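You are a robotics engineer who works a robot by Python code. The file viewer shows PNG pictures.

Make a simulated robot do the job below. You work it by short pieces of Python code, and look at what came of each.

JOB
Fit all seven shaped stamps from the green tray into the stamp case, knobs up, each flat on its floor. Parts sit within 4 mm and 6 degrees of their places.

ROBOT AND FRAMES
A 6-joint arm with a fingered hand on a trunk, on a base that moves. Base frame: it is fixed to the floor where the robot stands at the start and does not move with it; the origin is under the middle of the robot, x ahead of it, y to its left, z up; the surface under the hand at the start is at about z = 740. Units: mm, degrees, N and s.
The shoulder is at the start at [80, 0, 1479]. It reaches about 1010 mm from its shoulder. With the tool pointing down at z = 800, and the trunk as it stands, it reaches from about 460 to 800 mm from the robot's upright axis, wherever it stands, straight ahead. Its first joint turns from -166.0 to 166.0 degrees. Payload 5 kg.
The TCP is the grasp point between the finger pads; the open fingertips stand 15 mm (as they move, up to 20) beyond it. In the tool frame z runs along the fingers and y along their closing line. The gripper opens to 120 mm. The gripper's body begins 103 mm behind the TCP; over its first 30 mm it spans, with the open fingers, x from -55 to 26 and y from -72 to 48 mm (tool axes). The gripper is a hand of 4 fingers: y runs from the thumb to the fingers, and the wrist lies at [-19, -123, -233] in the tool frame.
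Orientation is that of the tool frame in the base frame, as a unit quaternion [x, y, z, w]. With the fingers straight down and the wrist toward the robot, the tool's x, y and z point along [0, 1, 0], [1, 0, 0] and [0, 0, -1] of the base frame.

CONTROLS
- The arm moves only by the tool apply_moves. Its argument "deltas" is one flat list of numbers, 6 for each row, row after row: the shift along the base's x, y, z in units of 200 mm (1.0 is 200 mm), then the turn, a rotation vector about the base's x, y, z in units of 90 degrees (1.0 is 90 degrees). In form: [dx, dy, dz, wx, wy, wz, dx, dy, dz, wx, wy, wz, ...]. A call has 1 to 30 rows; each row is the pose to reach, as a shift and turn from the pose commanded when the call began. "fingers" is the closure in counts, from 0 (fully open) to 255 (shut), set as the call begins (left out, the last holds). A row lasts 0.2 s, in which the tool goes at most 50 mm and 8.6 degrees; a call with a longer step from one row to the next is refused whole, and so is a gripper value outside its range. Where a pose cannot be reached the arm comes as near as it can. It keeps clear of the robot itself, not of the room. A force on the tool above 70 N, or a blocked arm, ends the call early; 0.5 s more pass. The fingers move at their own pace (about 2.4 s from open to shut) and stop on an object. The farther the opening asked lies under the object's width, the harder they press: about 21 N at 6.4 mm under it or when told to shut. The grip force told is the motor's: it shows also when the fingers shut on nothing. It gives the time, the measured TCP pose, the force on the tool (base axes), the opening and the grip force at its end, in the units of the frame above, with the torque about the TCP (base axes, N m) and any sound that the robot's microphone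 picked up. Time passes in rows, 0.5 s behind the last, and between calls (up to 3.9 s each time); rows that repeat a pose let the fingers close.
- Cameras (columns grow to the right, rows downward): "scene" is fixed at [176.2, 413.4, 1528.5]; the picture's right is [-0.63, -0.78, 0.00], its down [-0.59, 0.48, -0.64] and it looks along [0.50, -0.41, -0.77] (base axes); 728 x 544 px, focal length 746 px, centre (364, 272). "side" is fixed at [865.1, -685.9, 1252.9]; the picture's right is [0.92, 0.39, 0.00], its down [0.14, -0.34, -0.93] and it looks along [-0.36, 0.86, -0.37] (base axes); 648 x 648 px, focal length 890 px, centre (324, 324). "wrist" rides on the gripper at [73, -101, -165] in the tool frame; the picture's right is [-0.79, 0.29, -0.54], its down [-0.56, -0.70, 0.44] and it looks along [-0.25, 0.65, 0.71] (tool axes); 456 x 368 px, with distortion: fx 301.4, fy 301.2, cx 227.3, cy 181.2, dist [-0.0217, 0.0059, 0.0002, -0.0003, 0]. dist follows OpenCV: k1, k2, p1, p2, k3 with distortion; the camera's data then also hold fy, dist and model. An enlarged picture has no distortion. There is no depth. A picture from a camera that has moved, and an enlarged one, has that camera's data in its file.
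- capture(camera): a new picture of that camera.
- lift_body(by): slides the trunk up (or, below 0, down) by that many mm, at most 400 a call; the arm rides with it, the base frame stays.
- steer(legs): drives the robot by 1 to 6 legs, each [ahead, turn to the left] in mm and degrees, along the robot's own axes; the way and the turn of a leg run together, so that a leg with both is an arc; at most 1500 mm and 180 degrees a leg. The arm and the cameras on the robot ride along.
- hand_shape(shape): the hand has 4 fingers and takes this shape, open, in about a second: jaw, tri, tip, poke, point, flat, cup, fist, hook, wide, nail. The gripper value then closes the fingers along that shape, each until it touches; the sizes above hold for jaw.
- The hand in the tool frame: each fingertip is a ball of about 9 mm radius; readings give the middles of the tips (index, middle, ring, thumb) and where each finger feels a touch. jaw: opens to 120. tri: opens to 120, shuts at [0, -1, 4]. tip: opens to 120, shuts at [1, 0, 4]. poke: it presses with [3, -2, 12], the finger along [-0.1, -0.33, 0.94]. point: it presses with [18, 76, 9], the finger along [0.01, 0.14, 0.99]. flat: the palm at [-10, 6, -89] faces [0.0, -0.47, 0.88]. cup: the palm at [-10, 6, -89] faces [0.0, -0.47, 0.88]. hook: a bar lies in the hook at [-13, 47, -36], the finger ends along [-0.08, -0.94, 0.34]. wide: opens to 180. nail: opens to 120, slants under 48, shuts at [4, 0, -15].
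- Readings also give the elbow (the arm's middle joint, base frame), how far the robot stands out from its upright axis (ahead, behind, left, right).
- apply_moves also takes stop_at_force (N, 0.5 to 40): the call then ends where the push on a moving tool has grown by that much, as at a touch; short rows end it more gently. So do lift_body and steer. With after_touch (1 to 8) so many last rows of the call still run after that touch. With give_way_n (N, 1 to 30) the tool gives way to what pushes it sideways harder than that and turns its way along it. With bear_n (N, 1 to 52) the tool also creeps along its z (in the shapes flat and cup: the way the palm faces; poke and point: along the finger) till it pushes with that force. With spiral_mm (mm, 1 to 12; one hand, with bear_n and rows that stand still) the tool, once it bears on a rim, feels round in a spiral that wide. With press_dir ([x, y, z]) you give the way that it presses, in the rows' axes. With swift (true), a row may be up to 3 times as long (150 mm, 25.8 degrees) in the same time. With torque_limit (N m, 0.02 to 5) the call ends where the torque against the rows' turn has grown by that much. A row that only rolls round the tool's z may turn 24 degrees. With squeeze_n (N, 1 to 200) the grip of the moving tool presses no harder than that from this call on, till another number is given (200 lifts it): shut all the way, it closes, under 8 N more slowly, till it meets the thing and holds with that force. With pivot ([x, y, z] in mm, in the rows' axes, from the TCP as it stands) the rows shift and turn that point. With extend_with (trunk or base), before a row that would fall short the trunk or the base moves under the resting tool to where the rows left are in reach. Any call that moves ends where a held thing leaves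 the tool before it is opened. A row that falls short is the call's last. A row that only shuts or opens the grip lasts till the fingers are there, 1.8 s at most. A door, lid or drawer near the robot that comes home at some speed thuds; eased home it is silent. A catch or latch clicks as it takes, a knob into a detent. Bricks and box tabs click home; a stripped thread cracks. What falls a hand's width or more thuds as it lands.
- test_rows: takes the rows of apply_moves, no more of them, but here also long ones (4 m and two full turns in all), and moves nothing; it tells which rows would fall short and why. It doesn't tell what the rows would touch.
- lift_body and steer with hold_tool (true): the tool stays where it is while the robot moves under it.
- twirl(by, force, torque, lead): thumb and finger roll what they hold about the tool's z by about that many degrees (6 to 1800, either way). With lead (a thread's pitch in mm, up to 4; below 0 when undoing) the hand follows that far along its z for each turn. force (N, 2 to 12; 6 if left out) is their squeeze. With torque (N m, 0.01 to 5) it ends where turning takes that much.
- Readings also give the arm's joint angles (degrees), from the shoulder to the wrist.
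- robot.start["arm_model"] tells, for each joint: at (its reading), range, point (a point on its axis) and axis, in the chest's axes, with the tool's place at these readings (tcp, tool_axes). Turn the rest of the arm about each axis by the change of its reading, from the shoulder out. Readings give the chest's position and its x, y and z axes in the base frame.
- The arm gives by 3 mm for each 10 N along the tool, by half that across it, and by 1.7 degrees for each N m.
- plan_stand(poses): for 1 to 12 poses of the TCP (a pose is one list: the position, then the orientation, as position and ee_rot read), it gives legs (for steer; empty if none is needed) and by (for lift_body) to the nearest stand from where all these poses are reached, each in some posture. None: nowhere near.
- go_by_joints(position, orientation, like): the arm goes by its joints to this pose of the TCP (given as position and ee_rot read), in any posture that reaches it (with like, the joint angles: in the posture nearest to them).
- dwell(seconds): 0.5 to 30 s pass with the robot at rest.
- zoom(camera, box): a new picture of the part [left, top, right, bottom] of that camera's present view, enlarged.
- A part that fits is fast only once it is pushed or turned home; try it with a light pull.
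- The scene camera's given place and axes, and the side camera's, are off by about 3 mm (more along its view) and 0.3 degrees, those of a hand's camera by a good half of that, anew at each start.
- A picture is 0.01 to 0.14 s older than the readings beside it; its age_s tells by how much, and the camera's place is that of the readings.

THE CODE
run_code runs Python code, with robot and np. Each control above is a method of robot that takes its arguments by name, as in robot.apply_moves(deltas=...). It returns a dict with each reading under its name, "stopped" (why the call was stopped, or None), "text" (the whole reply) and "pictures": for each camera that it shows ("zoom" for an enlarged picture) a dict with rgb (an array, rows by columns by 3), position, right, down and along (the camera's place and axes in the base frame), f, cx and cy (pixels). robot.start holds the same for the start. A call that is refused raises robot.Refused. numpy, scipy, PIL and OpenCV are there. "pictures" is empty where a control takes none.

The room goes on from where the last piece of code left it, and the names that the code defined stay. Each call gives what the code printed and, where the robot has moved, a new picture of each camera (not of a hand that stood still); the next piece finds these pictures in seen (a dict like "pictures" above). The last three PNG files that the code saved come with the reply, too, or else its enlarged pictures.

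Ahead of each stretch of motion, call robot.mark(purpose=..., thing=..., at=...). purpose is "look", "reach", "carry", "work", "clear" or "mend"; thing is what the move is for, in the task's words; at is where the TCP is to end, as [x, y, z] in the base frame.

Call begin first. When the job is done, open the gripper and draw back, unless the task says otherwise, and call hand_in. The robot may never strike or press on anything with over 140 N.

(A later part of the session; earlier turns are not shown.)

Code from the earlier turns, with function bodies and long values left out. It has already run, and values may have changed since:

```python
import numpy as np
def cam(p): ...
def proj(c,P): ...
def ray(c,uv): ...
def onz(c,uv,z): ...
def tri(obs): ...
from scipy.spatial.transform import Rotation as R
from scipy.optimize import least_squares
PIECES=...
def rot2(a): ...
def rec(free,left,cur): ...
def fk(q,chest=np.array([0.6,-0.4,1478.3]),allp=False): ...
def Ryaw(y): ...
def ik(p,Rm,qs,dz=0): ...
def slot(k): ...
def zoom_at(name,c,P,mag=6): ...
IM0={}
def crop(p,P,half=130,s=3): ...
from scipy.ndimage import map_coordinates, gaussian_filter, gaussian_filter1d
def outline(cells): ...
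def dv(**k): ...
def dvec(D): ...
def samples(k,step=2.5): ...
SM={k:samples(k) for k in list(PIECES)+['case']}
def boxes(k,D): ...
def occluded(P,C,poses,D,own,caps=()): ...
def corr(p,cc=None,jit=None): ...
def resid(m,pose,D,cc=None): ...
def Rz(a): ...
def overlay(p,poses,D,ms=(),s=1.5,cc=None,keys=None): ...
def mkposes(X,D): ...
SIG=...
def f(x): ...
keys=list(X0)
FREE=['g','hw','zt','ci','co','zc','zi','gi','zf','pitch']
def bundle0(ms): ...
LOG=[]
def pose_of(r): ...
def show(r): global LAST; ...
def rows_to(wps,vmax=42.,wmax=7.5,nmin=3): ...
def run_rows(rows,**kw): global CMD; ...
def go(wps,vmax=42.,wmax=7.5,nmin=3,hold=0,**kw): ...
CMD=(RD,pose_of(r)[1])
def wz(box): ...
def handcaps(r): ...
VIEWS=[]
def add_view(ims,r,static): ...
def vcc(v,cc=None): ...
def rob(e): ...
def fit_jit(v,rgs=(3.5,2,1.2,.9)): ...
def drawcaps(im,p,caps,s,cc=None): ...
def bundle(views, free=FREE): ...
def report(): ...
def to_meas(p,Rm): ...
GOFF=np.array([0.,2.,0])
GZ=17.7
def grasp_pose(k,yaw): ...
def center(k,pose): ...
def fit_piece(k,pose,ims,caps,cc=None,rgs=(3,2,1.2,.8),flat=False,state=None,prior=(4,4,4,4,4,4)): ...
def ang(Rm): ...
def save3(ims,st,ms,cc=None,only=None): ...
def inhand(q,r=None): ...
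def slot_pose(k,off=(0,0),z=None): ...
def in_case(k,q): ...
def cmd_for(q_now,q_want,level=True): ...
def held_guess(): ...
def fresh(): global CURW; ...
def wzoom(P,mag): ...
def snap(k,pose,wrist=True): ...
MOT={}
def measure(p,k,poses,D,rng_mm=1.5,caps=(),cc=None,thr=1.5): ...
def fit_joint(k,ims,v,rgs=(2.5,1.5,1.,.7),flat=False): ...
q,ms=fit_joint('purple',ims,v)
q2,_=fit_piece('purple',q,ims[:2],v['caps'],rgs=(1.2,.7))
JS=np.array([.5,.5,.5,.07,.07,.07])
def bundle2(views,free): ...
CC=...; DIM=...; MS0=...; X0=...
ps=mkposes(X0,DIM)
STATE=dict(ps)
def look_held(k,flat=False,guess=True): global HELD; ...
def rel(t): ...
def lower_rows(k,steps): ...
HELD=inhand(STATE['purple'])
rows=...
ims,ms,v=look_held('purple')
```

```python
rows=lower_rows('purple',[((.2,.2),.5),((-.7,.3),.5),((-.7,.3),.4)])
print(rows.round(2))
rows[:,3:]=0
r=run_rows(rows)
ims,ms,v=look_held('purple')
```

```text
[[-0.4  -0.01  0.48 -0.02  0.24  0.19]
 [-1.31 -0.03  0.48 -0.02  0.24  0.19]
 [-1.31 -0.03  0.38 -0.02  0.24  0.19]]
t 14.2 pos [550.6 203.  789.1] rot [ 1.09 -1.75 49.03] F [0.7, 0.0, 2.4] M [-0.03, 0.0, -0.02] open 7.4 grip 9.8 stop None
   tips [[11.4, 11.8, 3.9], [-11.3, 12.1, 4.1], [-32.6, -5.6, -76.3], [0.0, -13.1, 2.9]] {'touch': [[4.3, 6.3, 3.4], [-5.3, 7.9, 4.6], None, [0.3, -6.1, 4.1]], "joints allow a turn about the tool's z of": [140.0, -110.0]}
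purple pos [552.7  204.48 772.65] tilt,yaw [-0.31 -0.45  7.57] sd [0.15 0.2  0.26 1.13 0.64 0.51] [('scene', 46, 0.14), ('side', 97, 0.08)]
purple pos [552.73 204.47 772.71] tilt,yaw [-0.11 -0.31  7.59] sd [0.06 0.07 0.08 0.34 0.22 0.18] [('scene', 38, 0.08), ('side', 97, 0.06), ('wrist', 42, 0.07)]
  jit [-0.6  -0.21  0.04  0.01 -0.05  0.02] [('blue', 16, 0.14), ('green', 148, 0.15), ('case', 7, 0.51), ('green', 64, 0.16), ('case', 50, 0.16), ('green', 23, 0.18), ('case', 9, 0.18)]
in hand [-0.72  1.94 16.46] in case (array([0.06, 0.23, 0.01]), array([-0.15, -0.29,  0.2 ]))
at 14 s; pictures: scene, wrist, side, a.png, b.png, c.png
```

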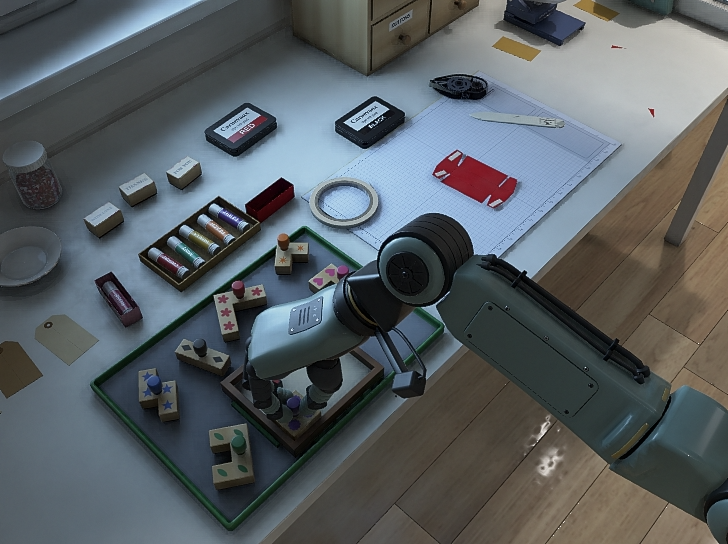

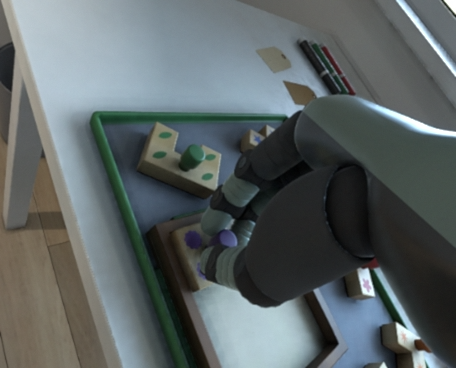

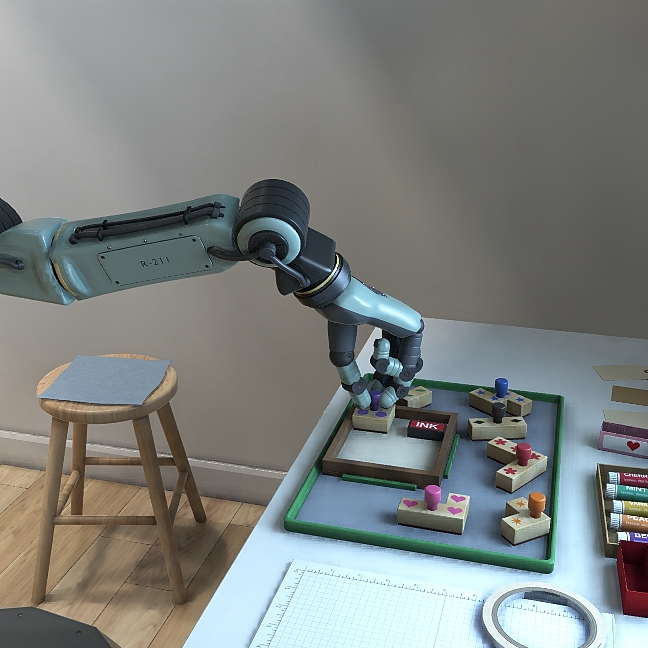

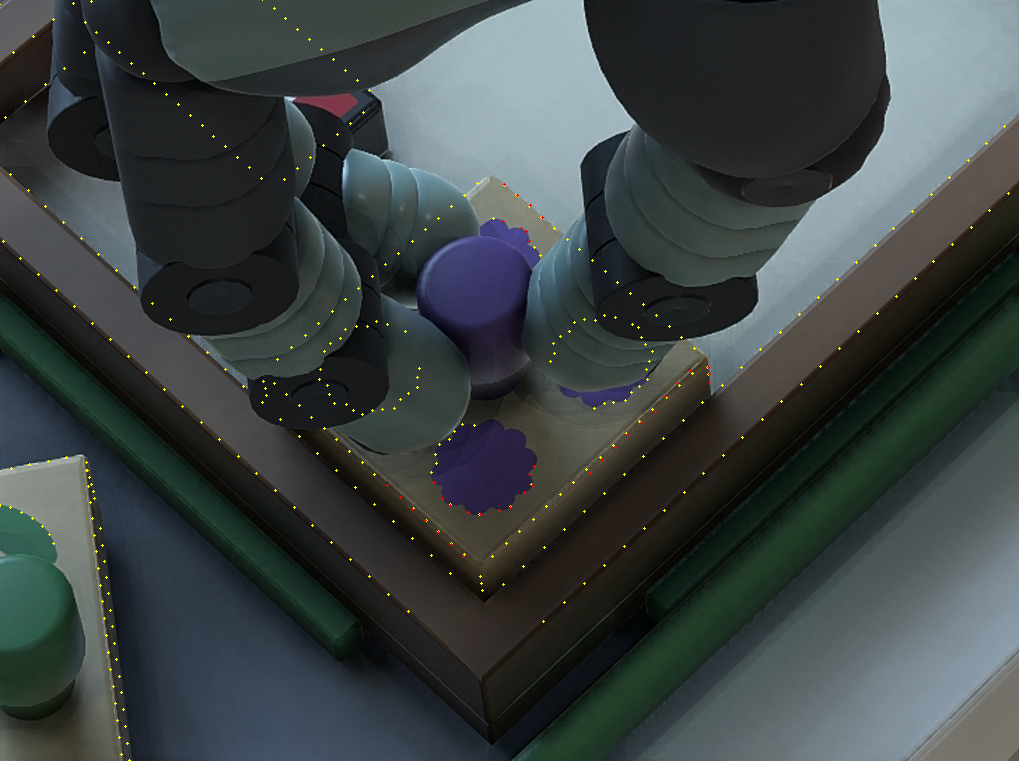

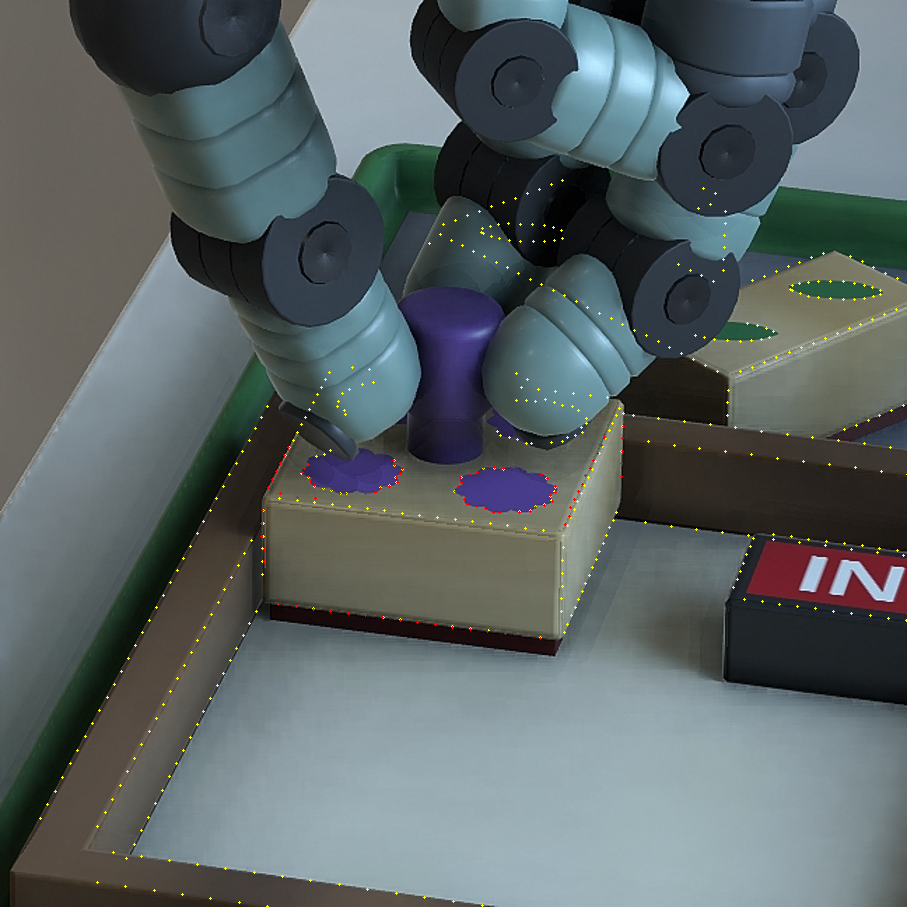

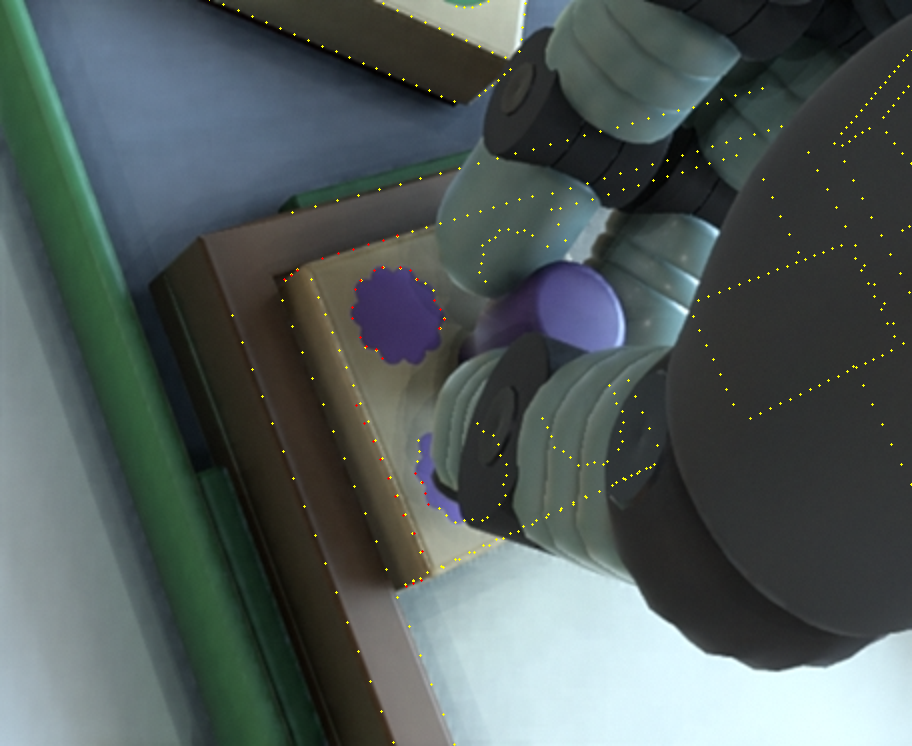

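```python
HIST=[]
_run=run_rows
def run_rows(rows,**kw):
    r=_run(rows,**kw);HIST.append((CMD,pose_of(r),np.array(rows)))
    print('   read-cmd',(pose_of(r)[1]-CMD[1]).round(2),R.from_matrix(pose_of(r)[0]@CMD[0].T).as_rotvec(degrees=True).round(2))
    return r
def test(rows): print(robot.test_rows(deltas=(np.array(rows)/[200,200,200,90,90,90]).ravel().tolist())['text'].split('\n')[0:3])
def release(k,op=195):
    robot.mark(purpose='clear',thing=k+' stamp',at=(CMD[1]+[0,0,30]).round(1).tolist())
    rows=np.zeros((6,6));rows[2:,2]=[3,11,22,32]
    return run_rows(rows,fingers=op)
def reach(k,yaw,zt=836):
    Rm=Ryaw(yaw);p=np.r_[STATE[k][1][:2],DIM['zt']+GZ]-Rm@GOFF
    robot.mark(purpose='reach',thing=k+' stamp',at=p.round(1).tolist())
    a=CMD[1].copy();b=p.copy();a[2]=b[2]=zt
    rv=R.from_matrix(Rm@CMD[0].T).as_rotvec()
    def Ri(s):return R.from_rotvec(rv*s).as_matrix()@CMD[0]
    rows=rows_to([(a*.85+b*.15,Ri(.15)),(a*.12+b*.88,Ri(.9)),(p+[0,0,32],Rm)],vmax=36,wmax=7.8)
    e=rows[-1]
    rows=np.r_[rows,[e-[0,0,d,0,0,0] for d in (10,20,28,32)]]
    if len(rows)>30: raise Exception('long')
    test(rows)
    return run_rows(rows,fingers=190)
print(CMD[1],pose_of(LAST)[1])
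r=release('purple')
r=reach('pink',90)
```

```text
[550.56135726 201.82576944 789.82401624] [550.6 203.  789.1]
t 16.9 pos [550.4 203.  820.7] rot [ 1.17 -1.67 49.14] F [0.8, -0.5, -0.4] M [0.02, 0.0, 0.01] open 29.5 grip 0.0 stop None
   tips [[12.8, 21.6, 4.3], [-11.2, 23.4, 5.1], [-32.7, -7.3, -66.0], [-0.1, -23.1, 2.5]] {"joints allow a turn about the tool's z of": [130.0, -90.0]}
   read-cmd [-0.16  1.17 -1.12] [ 0.01  0.06 -0.05]
['every row is in reach', 'fingertips at the last pose, as now bent (base frame): [[662.0, 60.0, 779.0], [685.0, 61.0, 779.0], [707.0, 30.0, 850.0], [674.0, 14.0, 781.0]]']
t 19.9 pos [674.1  37.5 783.7] rot [ 0.    0.   90.11] F [1.2, 0.0, 0.6] M [-0.02, 0.04, 0.01] open 31.5 grip 0.0 stop None
   tips [[12.0, 23.5, 4.4], [-10.5, 23.8, 5.2], [-32.7, -7.3, -66.0], [0.4, -24.9, 3.3]] {"joints allow a turn about the tool's z of": [210.0, -20.0]}
   read-cmd [ 0.43  1.41 -0.81] [-0.    0.    0.11]
at 20 s; pictures: scene, wrist, side
```

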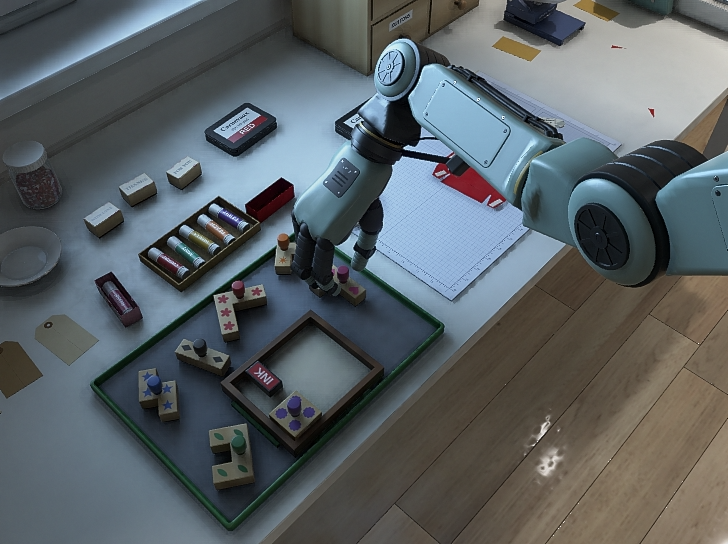

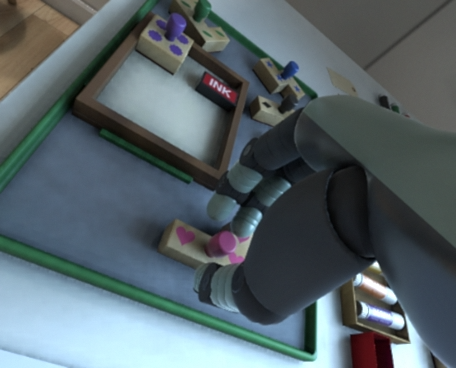

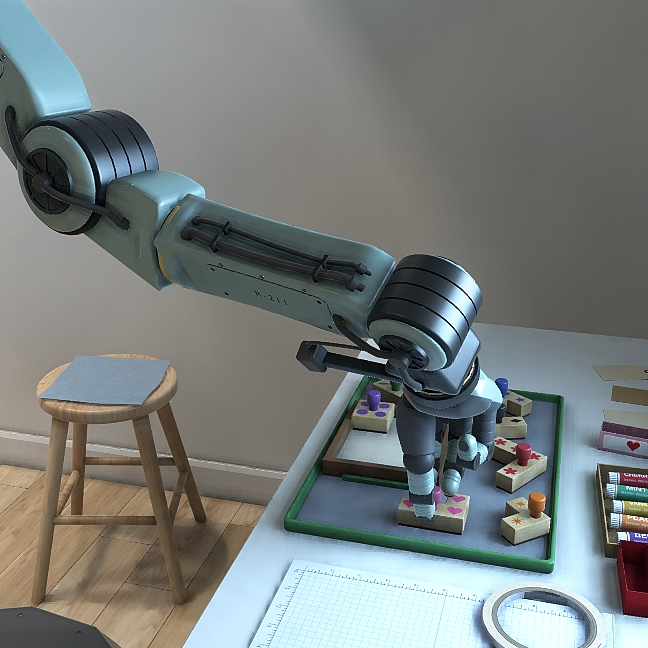

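```python
CMD=(CMD[0],CMD[1]+[.1,1.3,-.9])
def recheck(k,flat=True):
    ims=snap(k,STATE[k],wrist=False)
    q,ms=fit_piece(k,STATE[k],ims,handcaps(LAST),rgs=(2,1.2,.7),flat=flat);STATE[k]=q;print('   in case',in_case(k,q));return ims,ms
recheck('purple',False)
def grip(k,sq=10):
    Rm,p=pose_of(LAST);want=np.r_[STATE[k][1][:2],DIM['zt']+GZ]-Rm@GOFF
    d=want-p;print('centre by',d.round(2))
    if np.linalg.norm(d)<1: d*=0
    r=run_rows(np.array([np.r_[d,0,0,0]]*4),fingers=255,squeeze_n=sq)
    return look_held(k,guess=False)
ims,ms,v=grip('pink')
```

```text
purple pos [551.9  204.22 772.81] tilt,yaw [-0.07 -0.06  7.85] sd [0.03 0.04 0.04 0.16 0.16 0.12] [('scene', 145, 0.05), ('side', 152, 0.06)]
   in case (array([-0.79,  0.09,  0.12]), array([-0.08, -0.05,  0.46]))
centre by [-0.43 -1.41  0.81]
t 21.1 pos [673.7  36.8 783. ] rot [ 0.    0.   90.11] F [-0.3, 0.1, 1.0] M [-0.01, 0.0, -0.03] open 7.8 grip 0.0 stop None
   tips [[11.6, 12.4, 5.7], [-10.5, 11.4, 5.9], [-32.7, -7.3, -66.0], [-1.1, -16.4, 3.9]] {'mean force': [-0.05, 0.01, -0.16], 'touch': [None, [-5.7, 5.9, 6.4], None, [-0.1, -7.2, 4.1]], "joints allow a turn about the tool's z of": [210.0, -20.0]}
   read-cmd [ 0.35  0.82 -1.43] [-0.    0.    0.11]
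pink pos [673.53  36.93 766.99] tilt,yaw [1.5  0.   6.04] sd [0.13 0.15 0.14 0.62 0.4  0.35] [('scene', 67, 0.05), ('side', 108, 0.12)]
pink pos [673.51  36.96 767.06] tilt,yaw [1.44 0.05 5.93] sd [0.05 0.05 0.05 0.24 0.13 0.13] [('scene', 67, 0.05), ('side', 109, 0.05), ('wrist', 63, 0.14)]
  jit [0.25 0.38 1.52 0.   0.04 0.01] [('purple', 78, 0.15), ('black', 44, 0.16), ('blue', 28, 0.04), ('green', 16, 0.16), ('case', 220, 0.17), ('case', 12, 0.09), ('case', 8, 0.16)]
in hand [ 0.19  0.16 15.94] in case (array([ 109.28, -104.43,   -5.63]), array([ 1.43, -0.14, 88.53]))
at 21 s; pictures: scene, wrist, side, a.png, b.png, c.png
```

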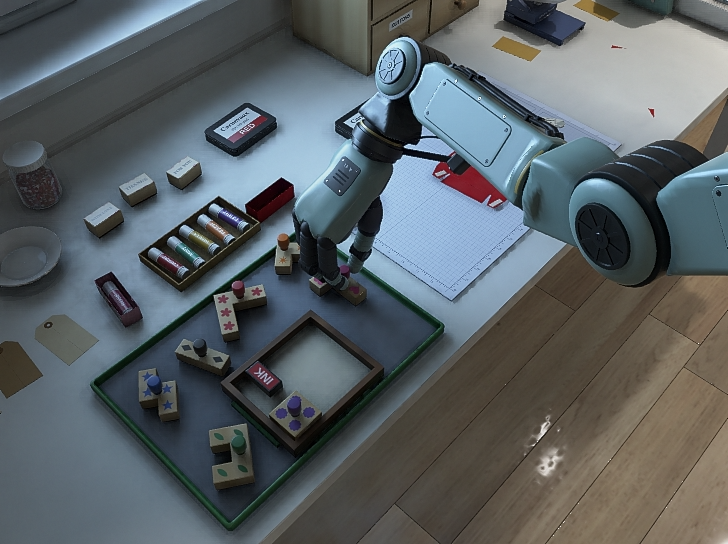

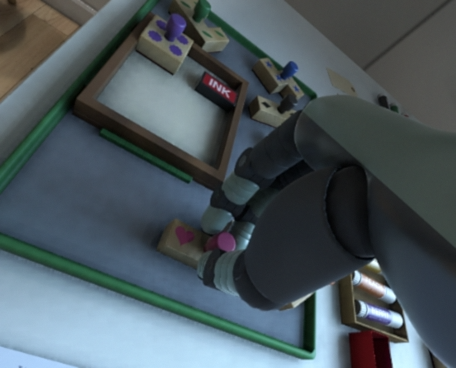

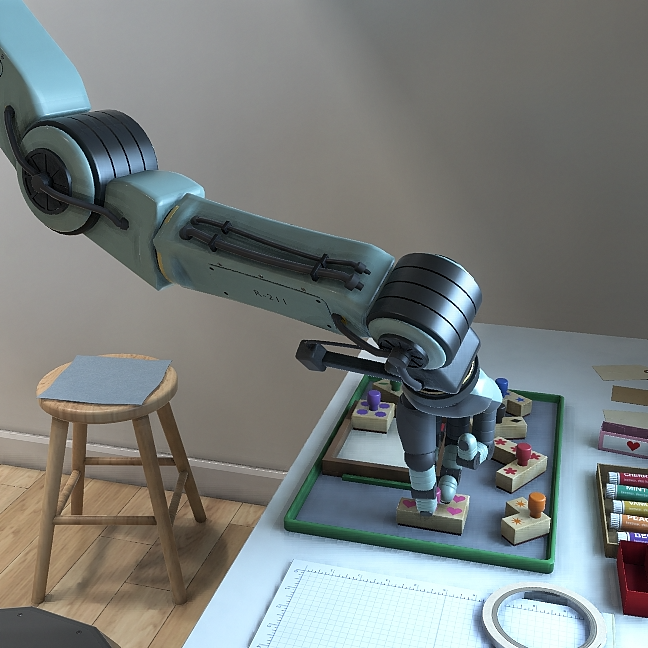

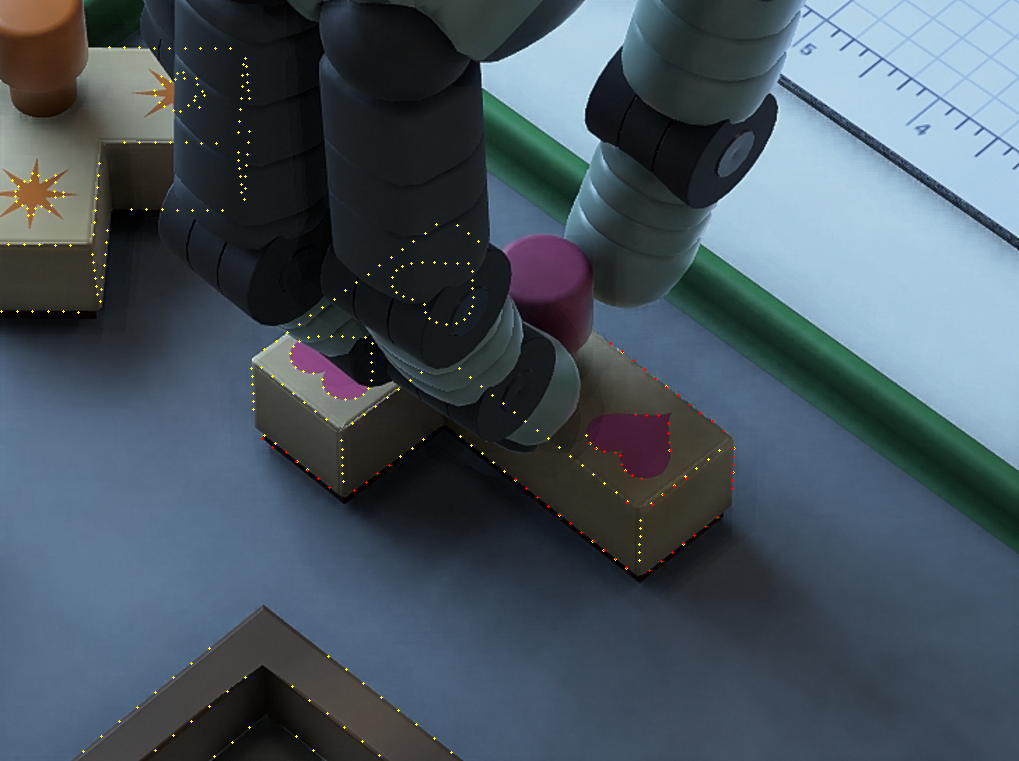

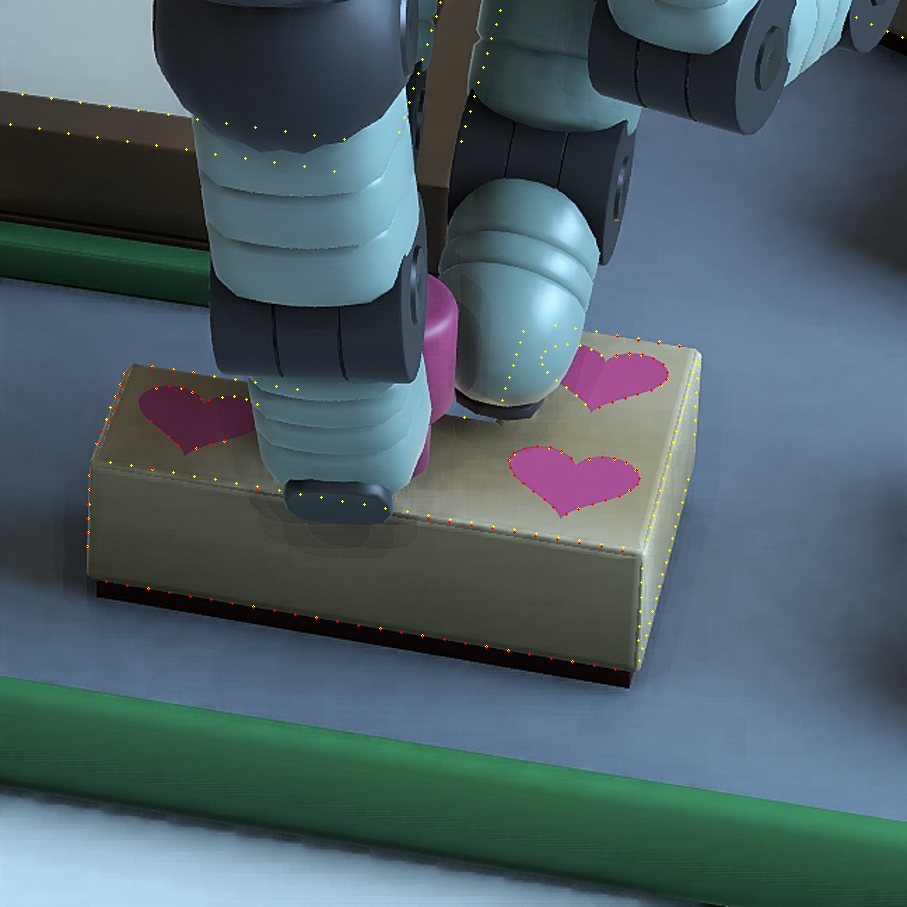

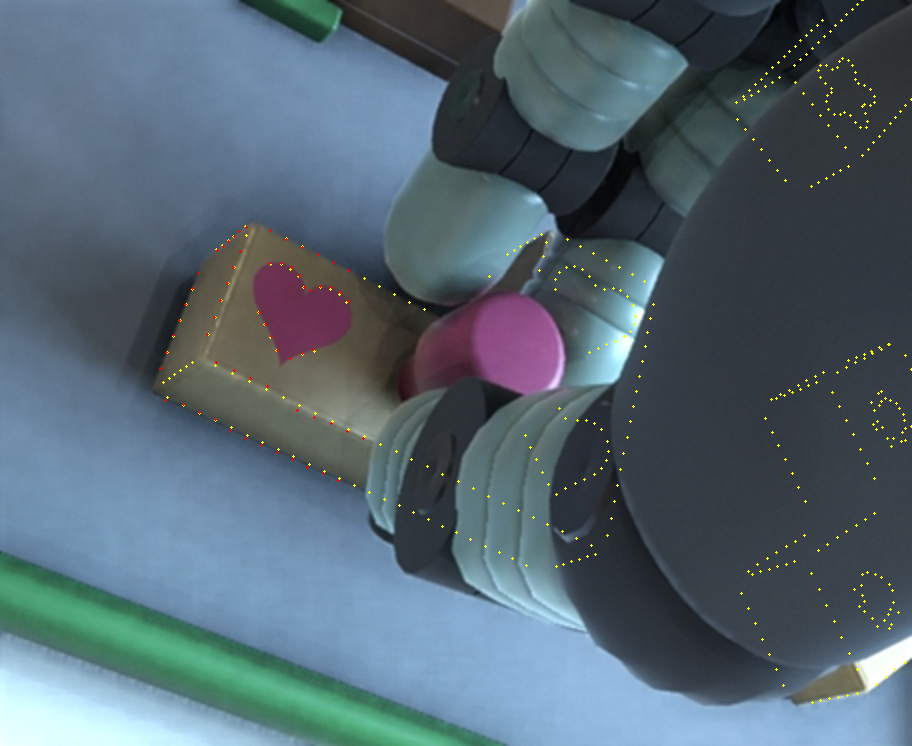

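```python
r=robot.capture(camera='wrist');print(r['text']);print(r.keys())
r=robot.dwell(seconds=0.5);show(r)
```

```text
taken
dict_keys(['stopped', 'text', 'taken', 'pictures'])
t 21.6 pos [673.4  36.6 782.8] rot [ 0.    0.   90.11] F [-0.1, -0.2, 0.2] M [-0.02, 0.0, 0.01] open 7.7 grip 5.5 stop None
   tips [[10.9, 10.0, 4.6], [-11.8, 10.5, 5.3], [-32.9, -8.9, -67.0], [0.4, -15.4, 3.0]] {'mean force': [0.12, 0.12, 0.44], 'touch': [[5.3, 4.9, 4.8], [-5.9, 6.5, 5.2], None, [-0.4, -6.9, 2.2]]}
at 22 s; pictures: scene, wrist, side
```

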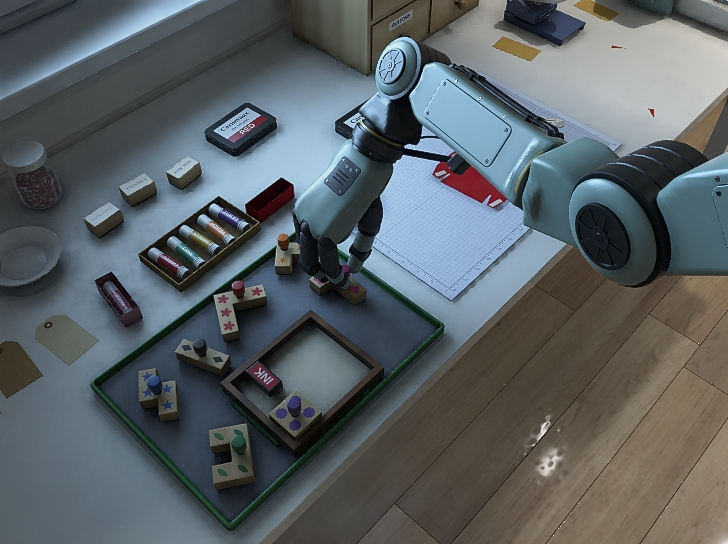

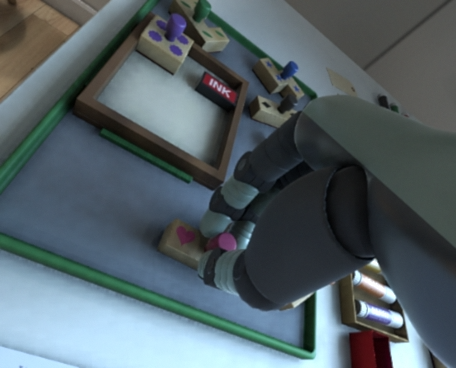

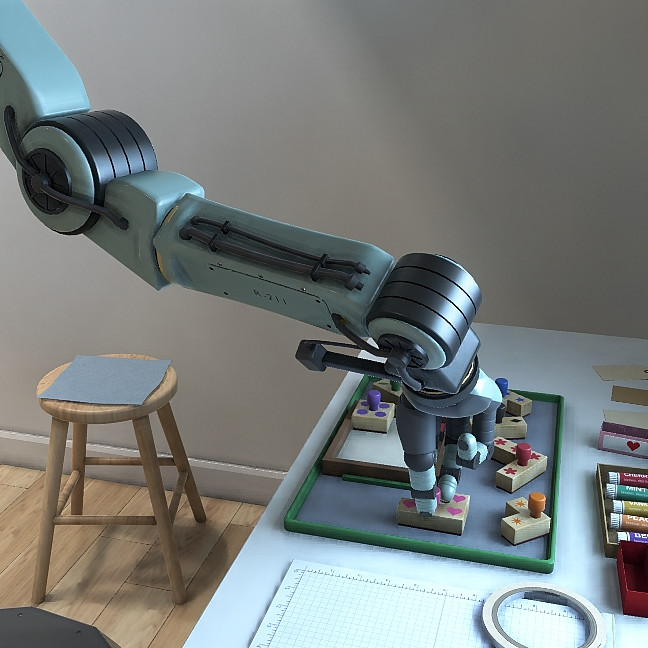

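```python
ims,ms,v=look_held('pink',guess=False)
def carry(k,off,zhover,ztrans,level=True,sign=None):
    want=slot_pose(k,off,zhover)
    t=cmd_for(STATE[k],want,level)
    robot.mark(purpose='carry',thing=k+' stamp',at=(t[0]-[0,0,zhover-DIM['zf']-20]).round(1).tolist())
    dz=ztrans-STATE[k][1][2]
    a=CMD[1]+[0,0,dz];b=t[0]+[0,0,ztrans-zhover]
    rv=R.from_matrix(t[1]@CMD[0].T).as_rotvec()
    def Ri(s):return R.from_rotvec(rv*s).as_matrix()@CMD[0]
    h=ztrans-zhover
    rows=rows_to([(a-[0,0,6],CMD[0]),(a*.92+b*.08+[0,0,3],Ri(.06)),(a*.08+b*.92+[0,0,3],Ri(.95)),(b-[0,0,2],t[1])],vmax=28,wmax=7.6)
    e=rows[-1];h-=2
    rows=np.r_[rows,[e-[0,0,d*h,0,0,0] for d in ((.3,.6,.85,1) if h>16 else (.45,.8,1))]]
    print(len(rows));test(rows)
    return run_rows(rows)
r=carry('pink',(.3,.3),788.5,804)
ims,ms,v=look_held('pink')
```

```text
pink pos [673.82  36.5  767.11] tilt,yaw [ 2.45 -0.16  5.52] sd [0.14 0.15 0.15 0.65 0.41 0.37] [('scene', 71, 0.12), ('side', 110, 0.17)]
pink pos [673.78  36.5  767.19] tilt,yaw [ 2.27 -0.15  5.33] sd [0.06 0.06 0.05 0.26 0.14 0.14] [('scene', 71, 0.11), ('side', 111, 0.06), ('wrist', 58, 0.23)]
  jit [ 0.58  0.41  1.26  0.    0.03 -0.  ] [('purple', 78, 0.17), ('black', 46, 0.14), ('blue', 28, 0.05), ('green', 17, 0.13), ('case', 220, 0.19), ('case', 14, 0.16), ('case', 7, 0.18)]
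in hand [-0.38 -0.1  15.61] in case (array([ 109.5 , -104.91,   -5.5 ]), array([ 2.23, -0.44, 87.94]))
18
['every row is in reach', 'fingertips at the last pose, as now bent (base frame): [[562.0, 138.0, 800.0], [564.0, 116.0, 800.0], [549.0, 94.0, 873.0], [537.0, 126.0, 803.0]]']
clock: 23.1
position: [655.6, 49.4, 823.7]
ee_rot: [0.113, 0.994, -0.001, -0.003]
wrist_force: [0.3, 0.5, -0.5]
moment: [0.01, -0.01, -0.02]
opening: 0.2
finger_force: 7.3
shape: tri
fingertips: [[11.0, 5.3, 4.9], [-12.0, 6.2, 4.7], [-32.9, -7.5, -66.2], [0.6, -9.3, 3.1]]
joint angles: [7.4, 28.8, 0.0, 70.3, 36.7, -94.2, -79.8]
elbow: [309.1, -29.4, 1041.4]
joints allow a turn about the tool's z of: [220.0, -50.0]
trunk travel left (down, up): [-659.0, 181.0]
robot x, y, heading: [5.4, 1.0, -0.1]
stands out: [719.0, 296.0, 338.0, 338.0]
chest position: [0.6, -1.1, 1379.7]
chest axes: [[1.0, 0.0, -0.0009], [0.0, 1.0, 0.0004], [0.0009, -0.0004, 1.0]]
stopped in row 6: the held thing left the tool; the commanded pose is now the measured one
t 23.1 pos [655.6  49.4 823.7] rot [ 0.17  0.35 77.03] F [0.3, 0.5, -0.5] M [0.01, -0.01, -0.02] open 0.2 grip 7.3 stop stopped in row 6: the held thing left the tool; the commanded pose is now the measured one
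   tips [[11.0, 5.3, 4.9], [-12.0, 6.2, 4.7], [-32.9, -7.5, -66.2], [0.6, -9.3, 3.1]] {"joints allow a turn about the tool's z of": [220.0, -50.0], 'stopped in row 6': 'the held thing left the tool; the commanded pose is now the measured one'}
   read-cmd [0. 0. 0.] [0. 0. 0.]
pink pos [656.81  46.38 806.7 ] tilt,yaw [ 3.83 -5.64 -5.78] sd [0.45 0.4  0.29 1.89 0.9  0.89] [('scene', 25, 0.92), ('side', 57, 0.79)]
pink pos [656.98  46.35 806.8 ] tilt,yaw [ 5.32 -7.1  -3.93] sd [0.16 0.15 0.11 0.72 0.32 0.38] [('scene', 19, 0.38), ('side', 33, 0.12), ('wrist', 12, 0.35)]
  jit [-0.75 -0.18 -0.07 -0.05  0.   -0.04] [('purple', 135, 0.18), ('black', 114, 0.2), ('blue', 138, 0.16), ('green', 103, 0.25), ('case', 238, 0.16), ('case', 94, 0.16), ('case', 12, 0.32)]
in hand [-2.13 -2.61 16.9 ] in case (array([ 94.1 , -92.99,  34.1 ]), array([ 4.36, -7.72, 78.68]))
at 23 s; pictures: scene, wrist, side, a.png, b.png, c.png
```

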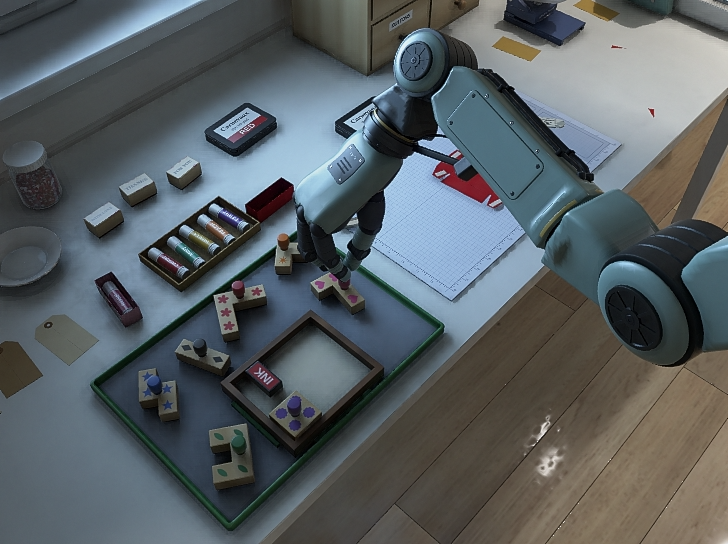

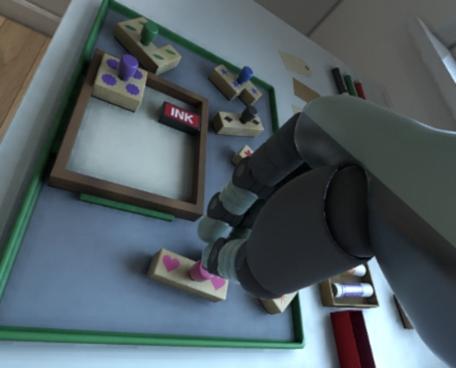

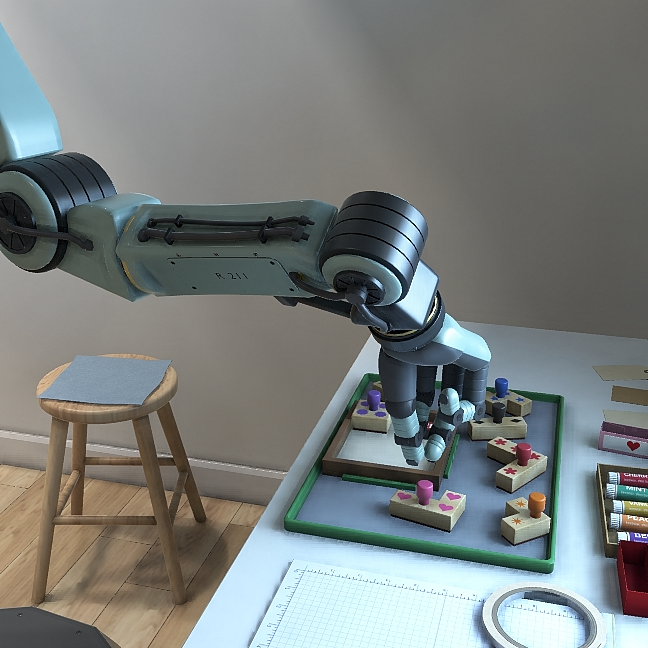

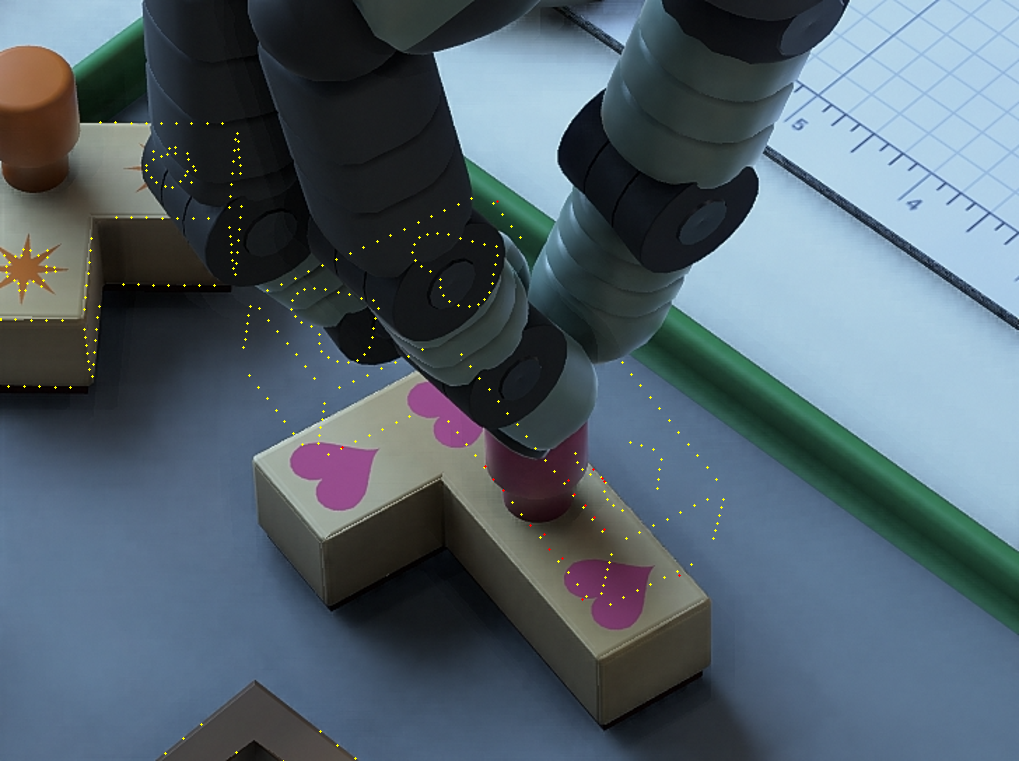

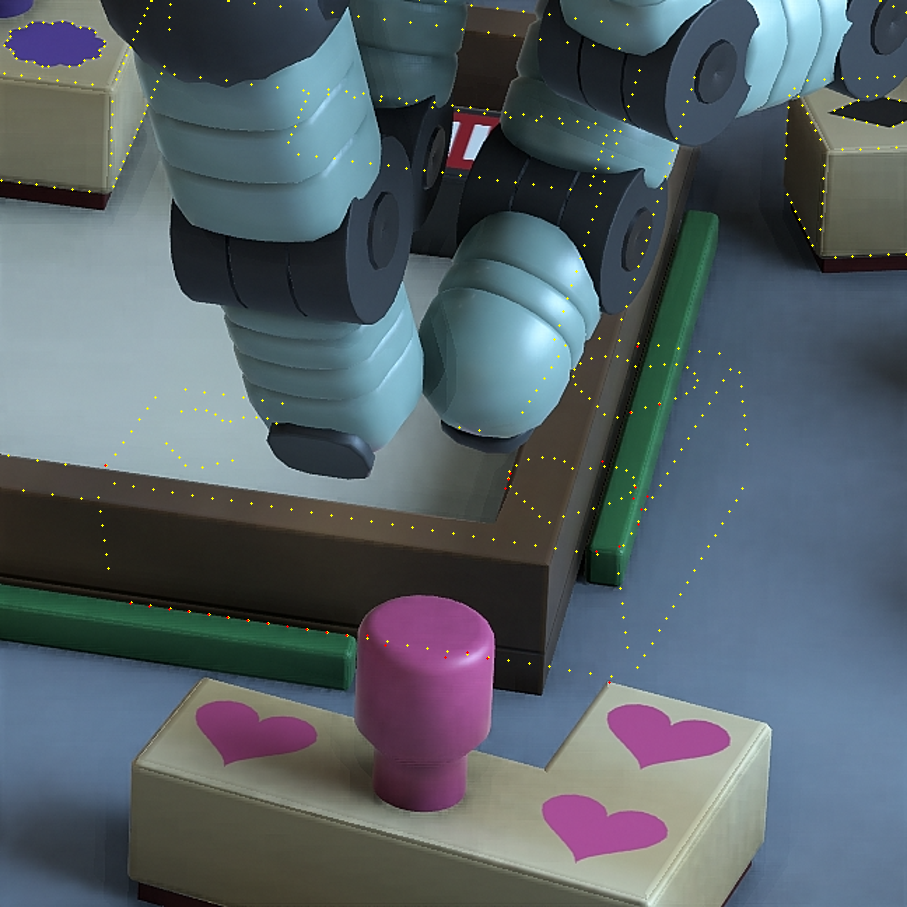

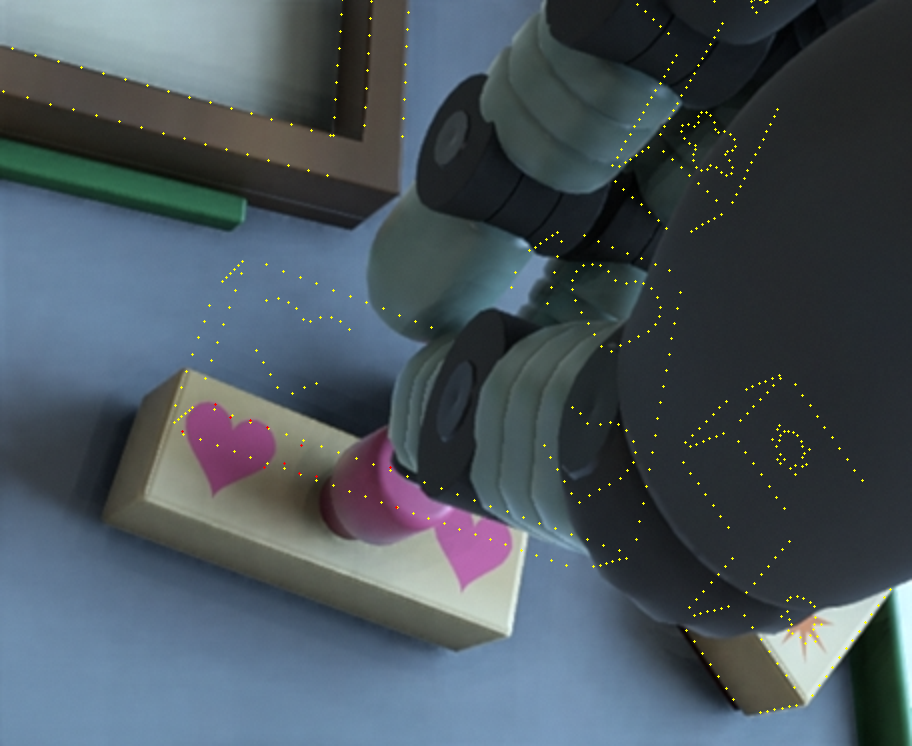

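```python
def true_tool(v):
    p=v['ims'][0];c1=corr(p);c2=corr(p,vcc(v))
    A1=np.array([c1['right'],c1['down'],c1['along']]).T;A2=np.array([c2['right'],c2['down'],c2['along']]).T
    dR=A2@A1.T;Rm,t=pose_of(v['r']);return dR@Rm,c2['position']+dR@(t-c1['position'])
def inhand_true(v,q):
    Rm,t=true_tool(v);return Rm.T@(q[1]-t),R.from_matrix(Rm.T@q[0]).as_matrix()[:,2]
for i,v_ in enumerate(VIEWS):
    print(i,'true-read',(true_tool(v_)[1]-pose_of(v_['r'])[1]).round(2),end=' ')
    if 'held' in v_:
        a,z=inhand_true(v_,v_['held'][1]);print(v_['held'][0],a.round(2),np.degrees(z[:2]).round(2),'knob mid',(a+z*14).round(2),end='')
    print()
v=VIEWS[-1];del v['held']
a=onz(corr(ims[0]),(709/1.4,600/1.4),DIM['zt']);b=onz(corr(ims[0]),(602/1.4,658/1.4),DIM['zt']);c_=onz(corr(ims[0]),(443/1.4,478/1.4),DIM['zt'])
yaw=np.degrees(np.arctan2(*(c_-b)[1::-1]));kk=(a+b)/2+Rz(yaw)@[32.6,0,0];print(yaw,kk)
STATE['pink']=(Rz(yaw),kk)
ims,ms=recheck('pink',True)
ims,ms=recheck('pink',False)
save3(ims,STATE,ms)
print([ (l['clock'],l['opening'],l['finger_force']) for l in LOG])
```

```text
0 true-read [ 0.18 -0.07 -0.38] 
1 true-read [-0.28 -0.06  0.39] 
2 true-read [ 0.03  0.13 -0.06] purple [-0.28  0.79 16.87] [0.12 1.81] knob mid [-0.25  1.24  2.88]
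3 true-read [ 0.33 -0.06 -0.36] purple [ 0.31  1.62 16.49] [0.55 1.81] knob mid [0.44 2.06 2.5 ]
4 true-read [-0.58  0.48 -0.35] purple [-1.48  1.97 16.11] [0.6  1.85] knob mid [-1.33  2.42  2.12]
5 true-read [ 0.91  0.85 -1.04] pink [ 1.11 -0.7  14.9 ] [-0.07 -1.41] knob mid [ 1.09 -1.05  0.9 ]
6 true-read [ 1.08  0.75 -0.71] pink [ 0.71 -0.84 14.89] [ 0.14 -2.25] knob mid [ 0.74 -1.39  0.9 ]
7 true-read [-0.63 -0.15 -0.31] pink [-2.69 -2.31 16.59] [ 6.   -6.98] knob mid [-1.23 -4.02  2.77]
-3.9271427920888233 [664.07557898  43.96212507 766.81269943]
pink pos [663.75  43.88 766.81] tilt,yaw [-0.    0.   -4.39] sd [0.04 0.04 0.01 0.01 0.01 0.09] [('scene', 144, 0.07), ('side', 185, 0.07)]
   in case (array([100.49, -96.31,  -5.88]), array([-0.  ,  0.  , 78.22]))
pink pos [663.76  43.89 766.84] tilt,yaw [-0.32 -0.05 -4.47] sd [0.04 0.04 0.04 0.18 0.1  0.09] [('scene', 144, 0.05), ('side', 187, 0.07)]
   in case (array([100.5 , -96.3 ,  -5.86]), array([-3.200e-01, -1.000e-02,  7.814e+01]))
[(0.9, 118.3, 0.0), (2.7, 118.3, 0.1), (5.3, 43.3, 0.1), (6.7, 32.7, 0.0), (8.8, 9.1, 6.9), (11.2, 9.1, 7.1), (13.5, 8.4, 10.3), (14.2, 7.4, 9.8), (16.9, 29.5, 0.0), (19.9, 31.5, 0.0), (21.1, 7.8, 0.0), (21.6, 7.7, 5.5), (23.1, 0.2, 7.3)]
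at 23 s; pictures: a.png, b.png
```

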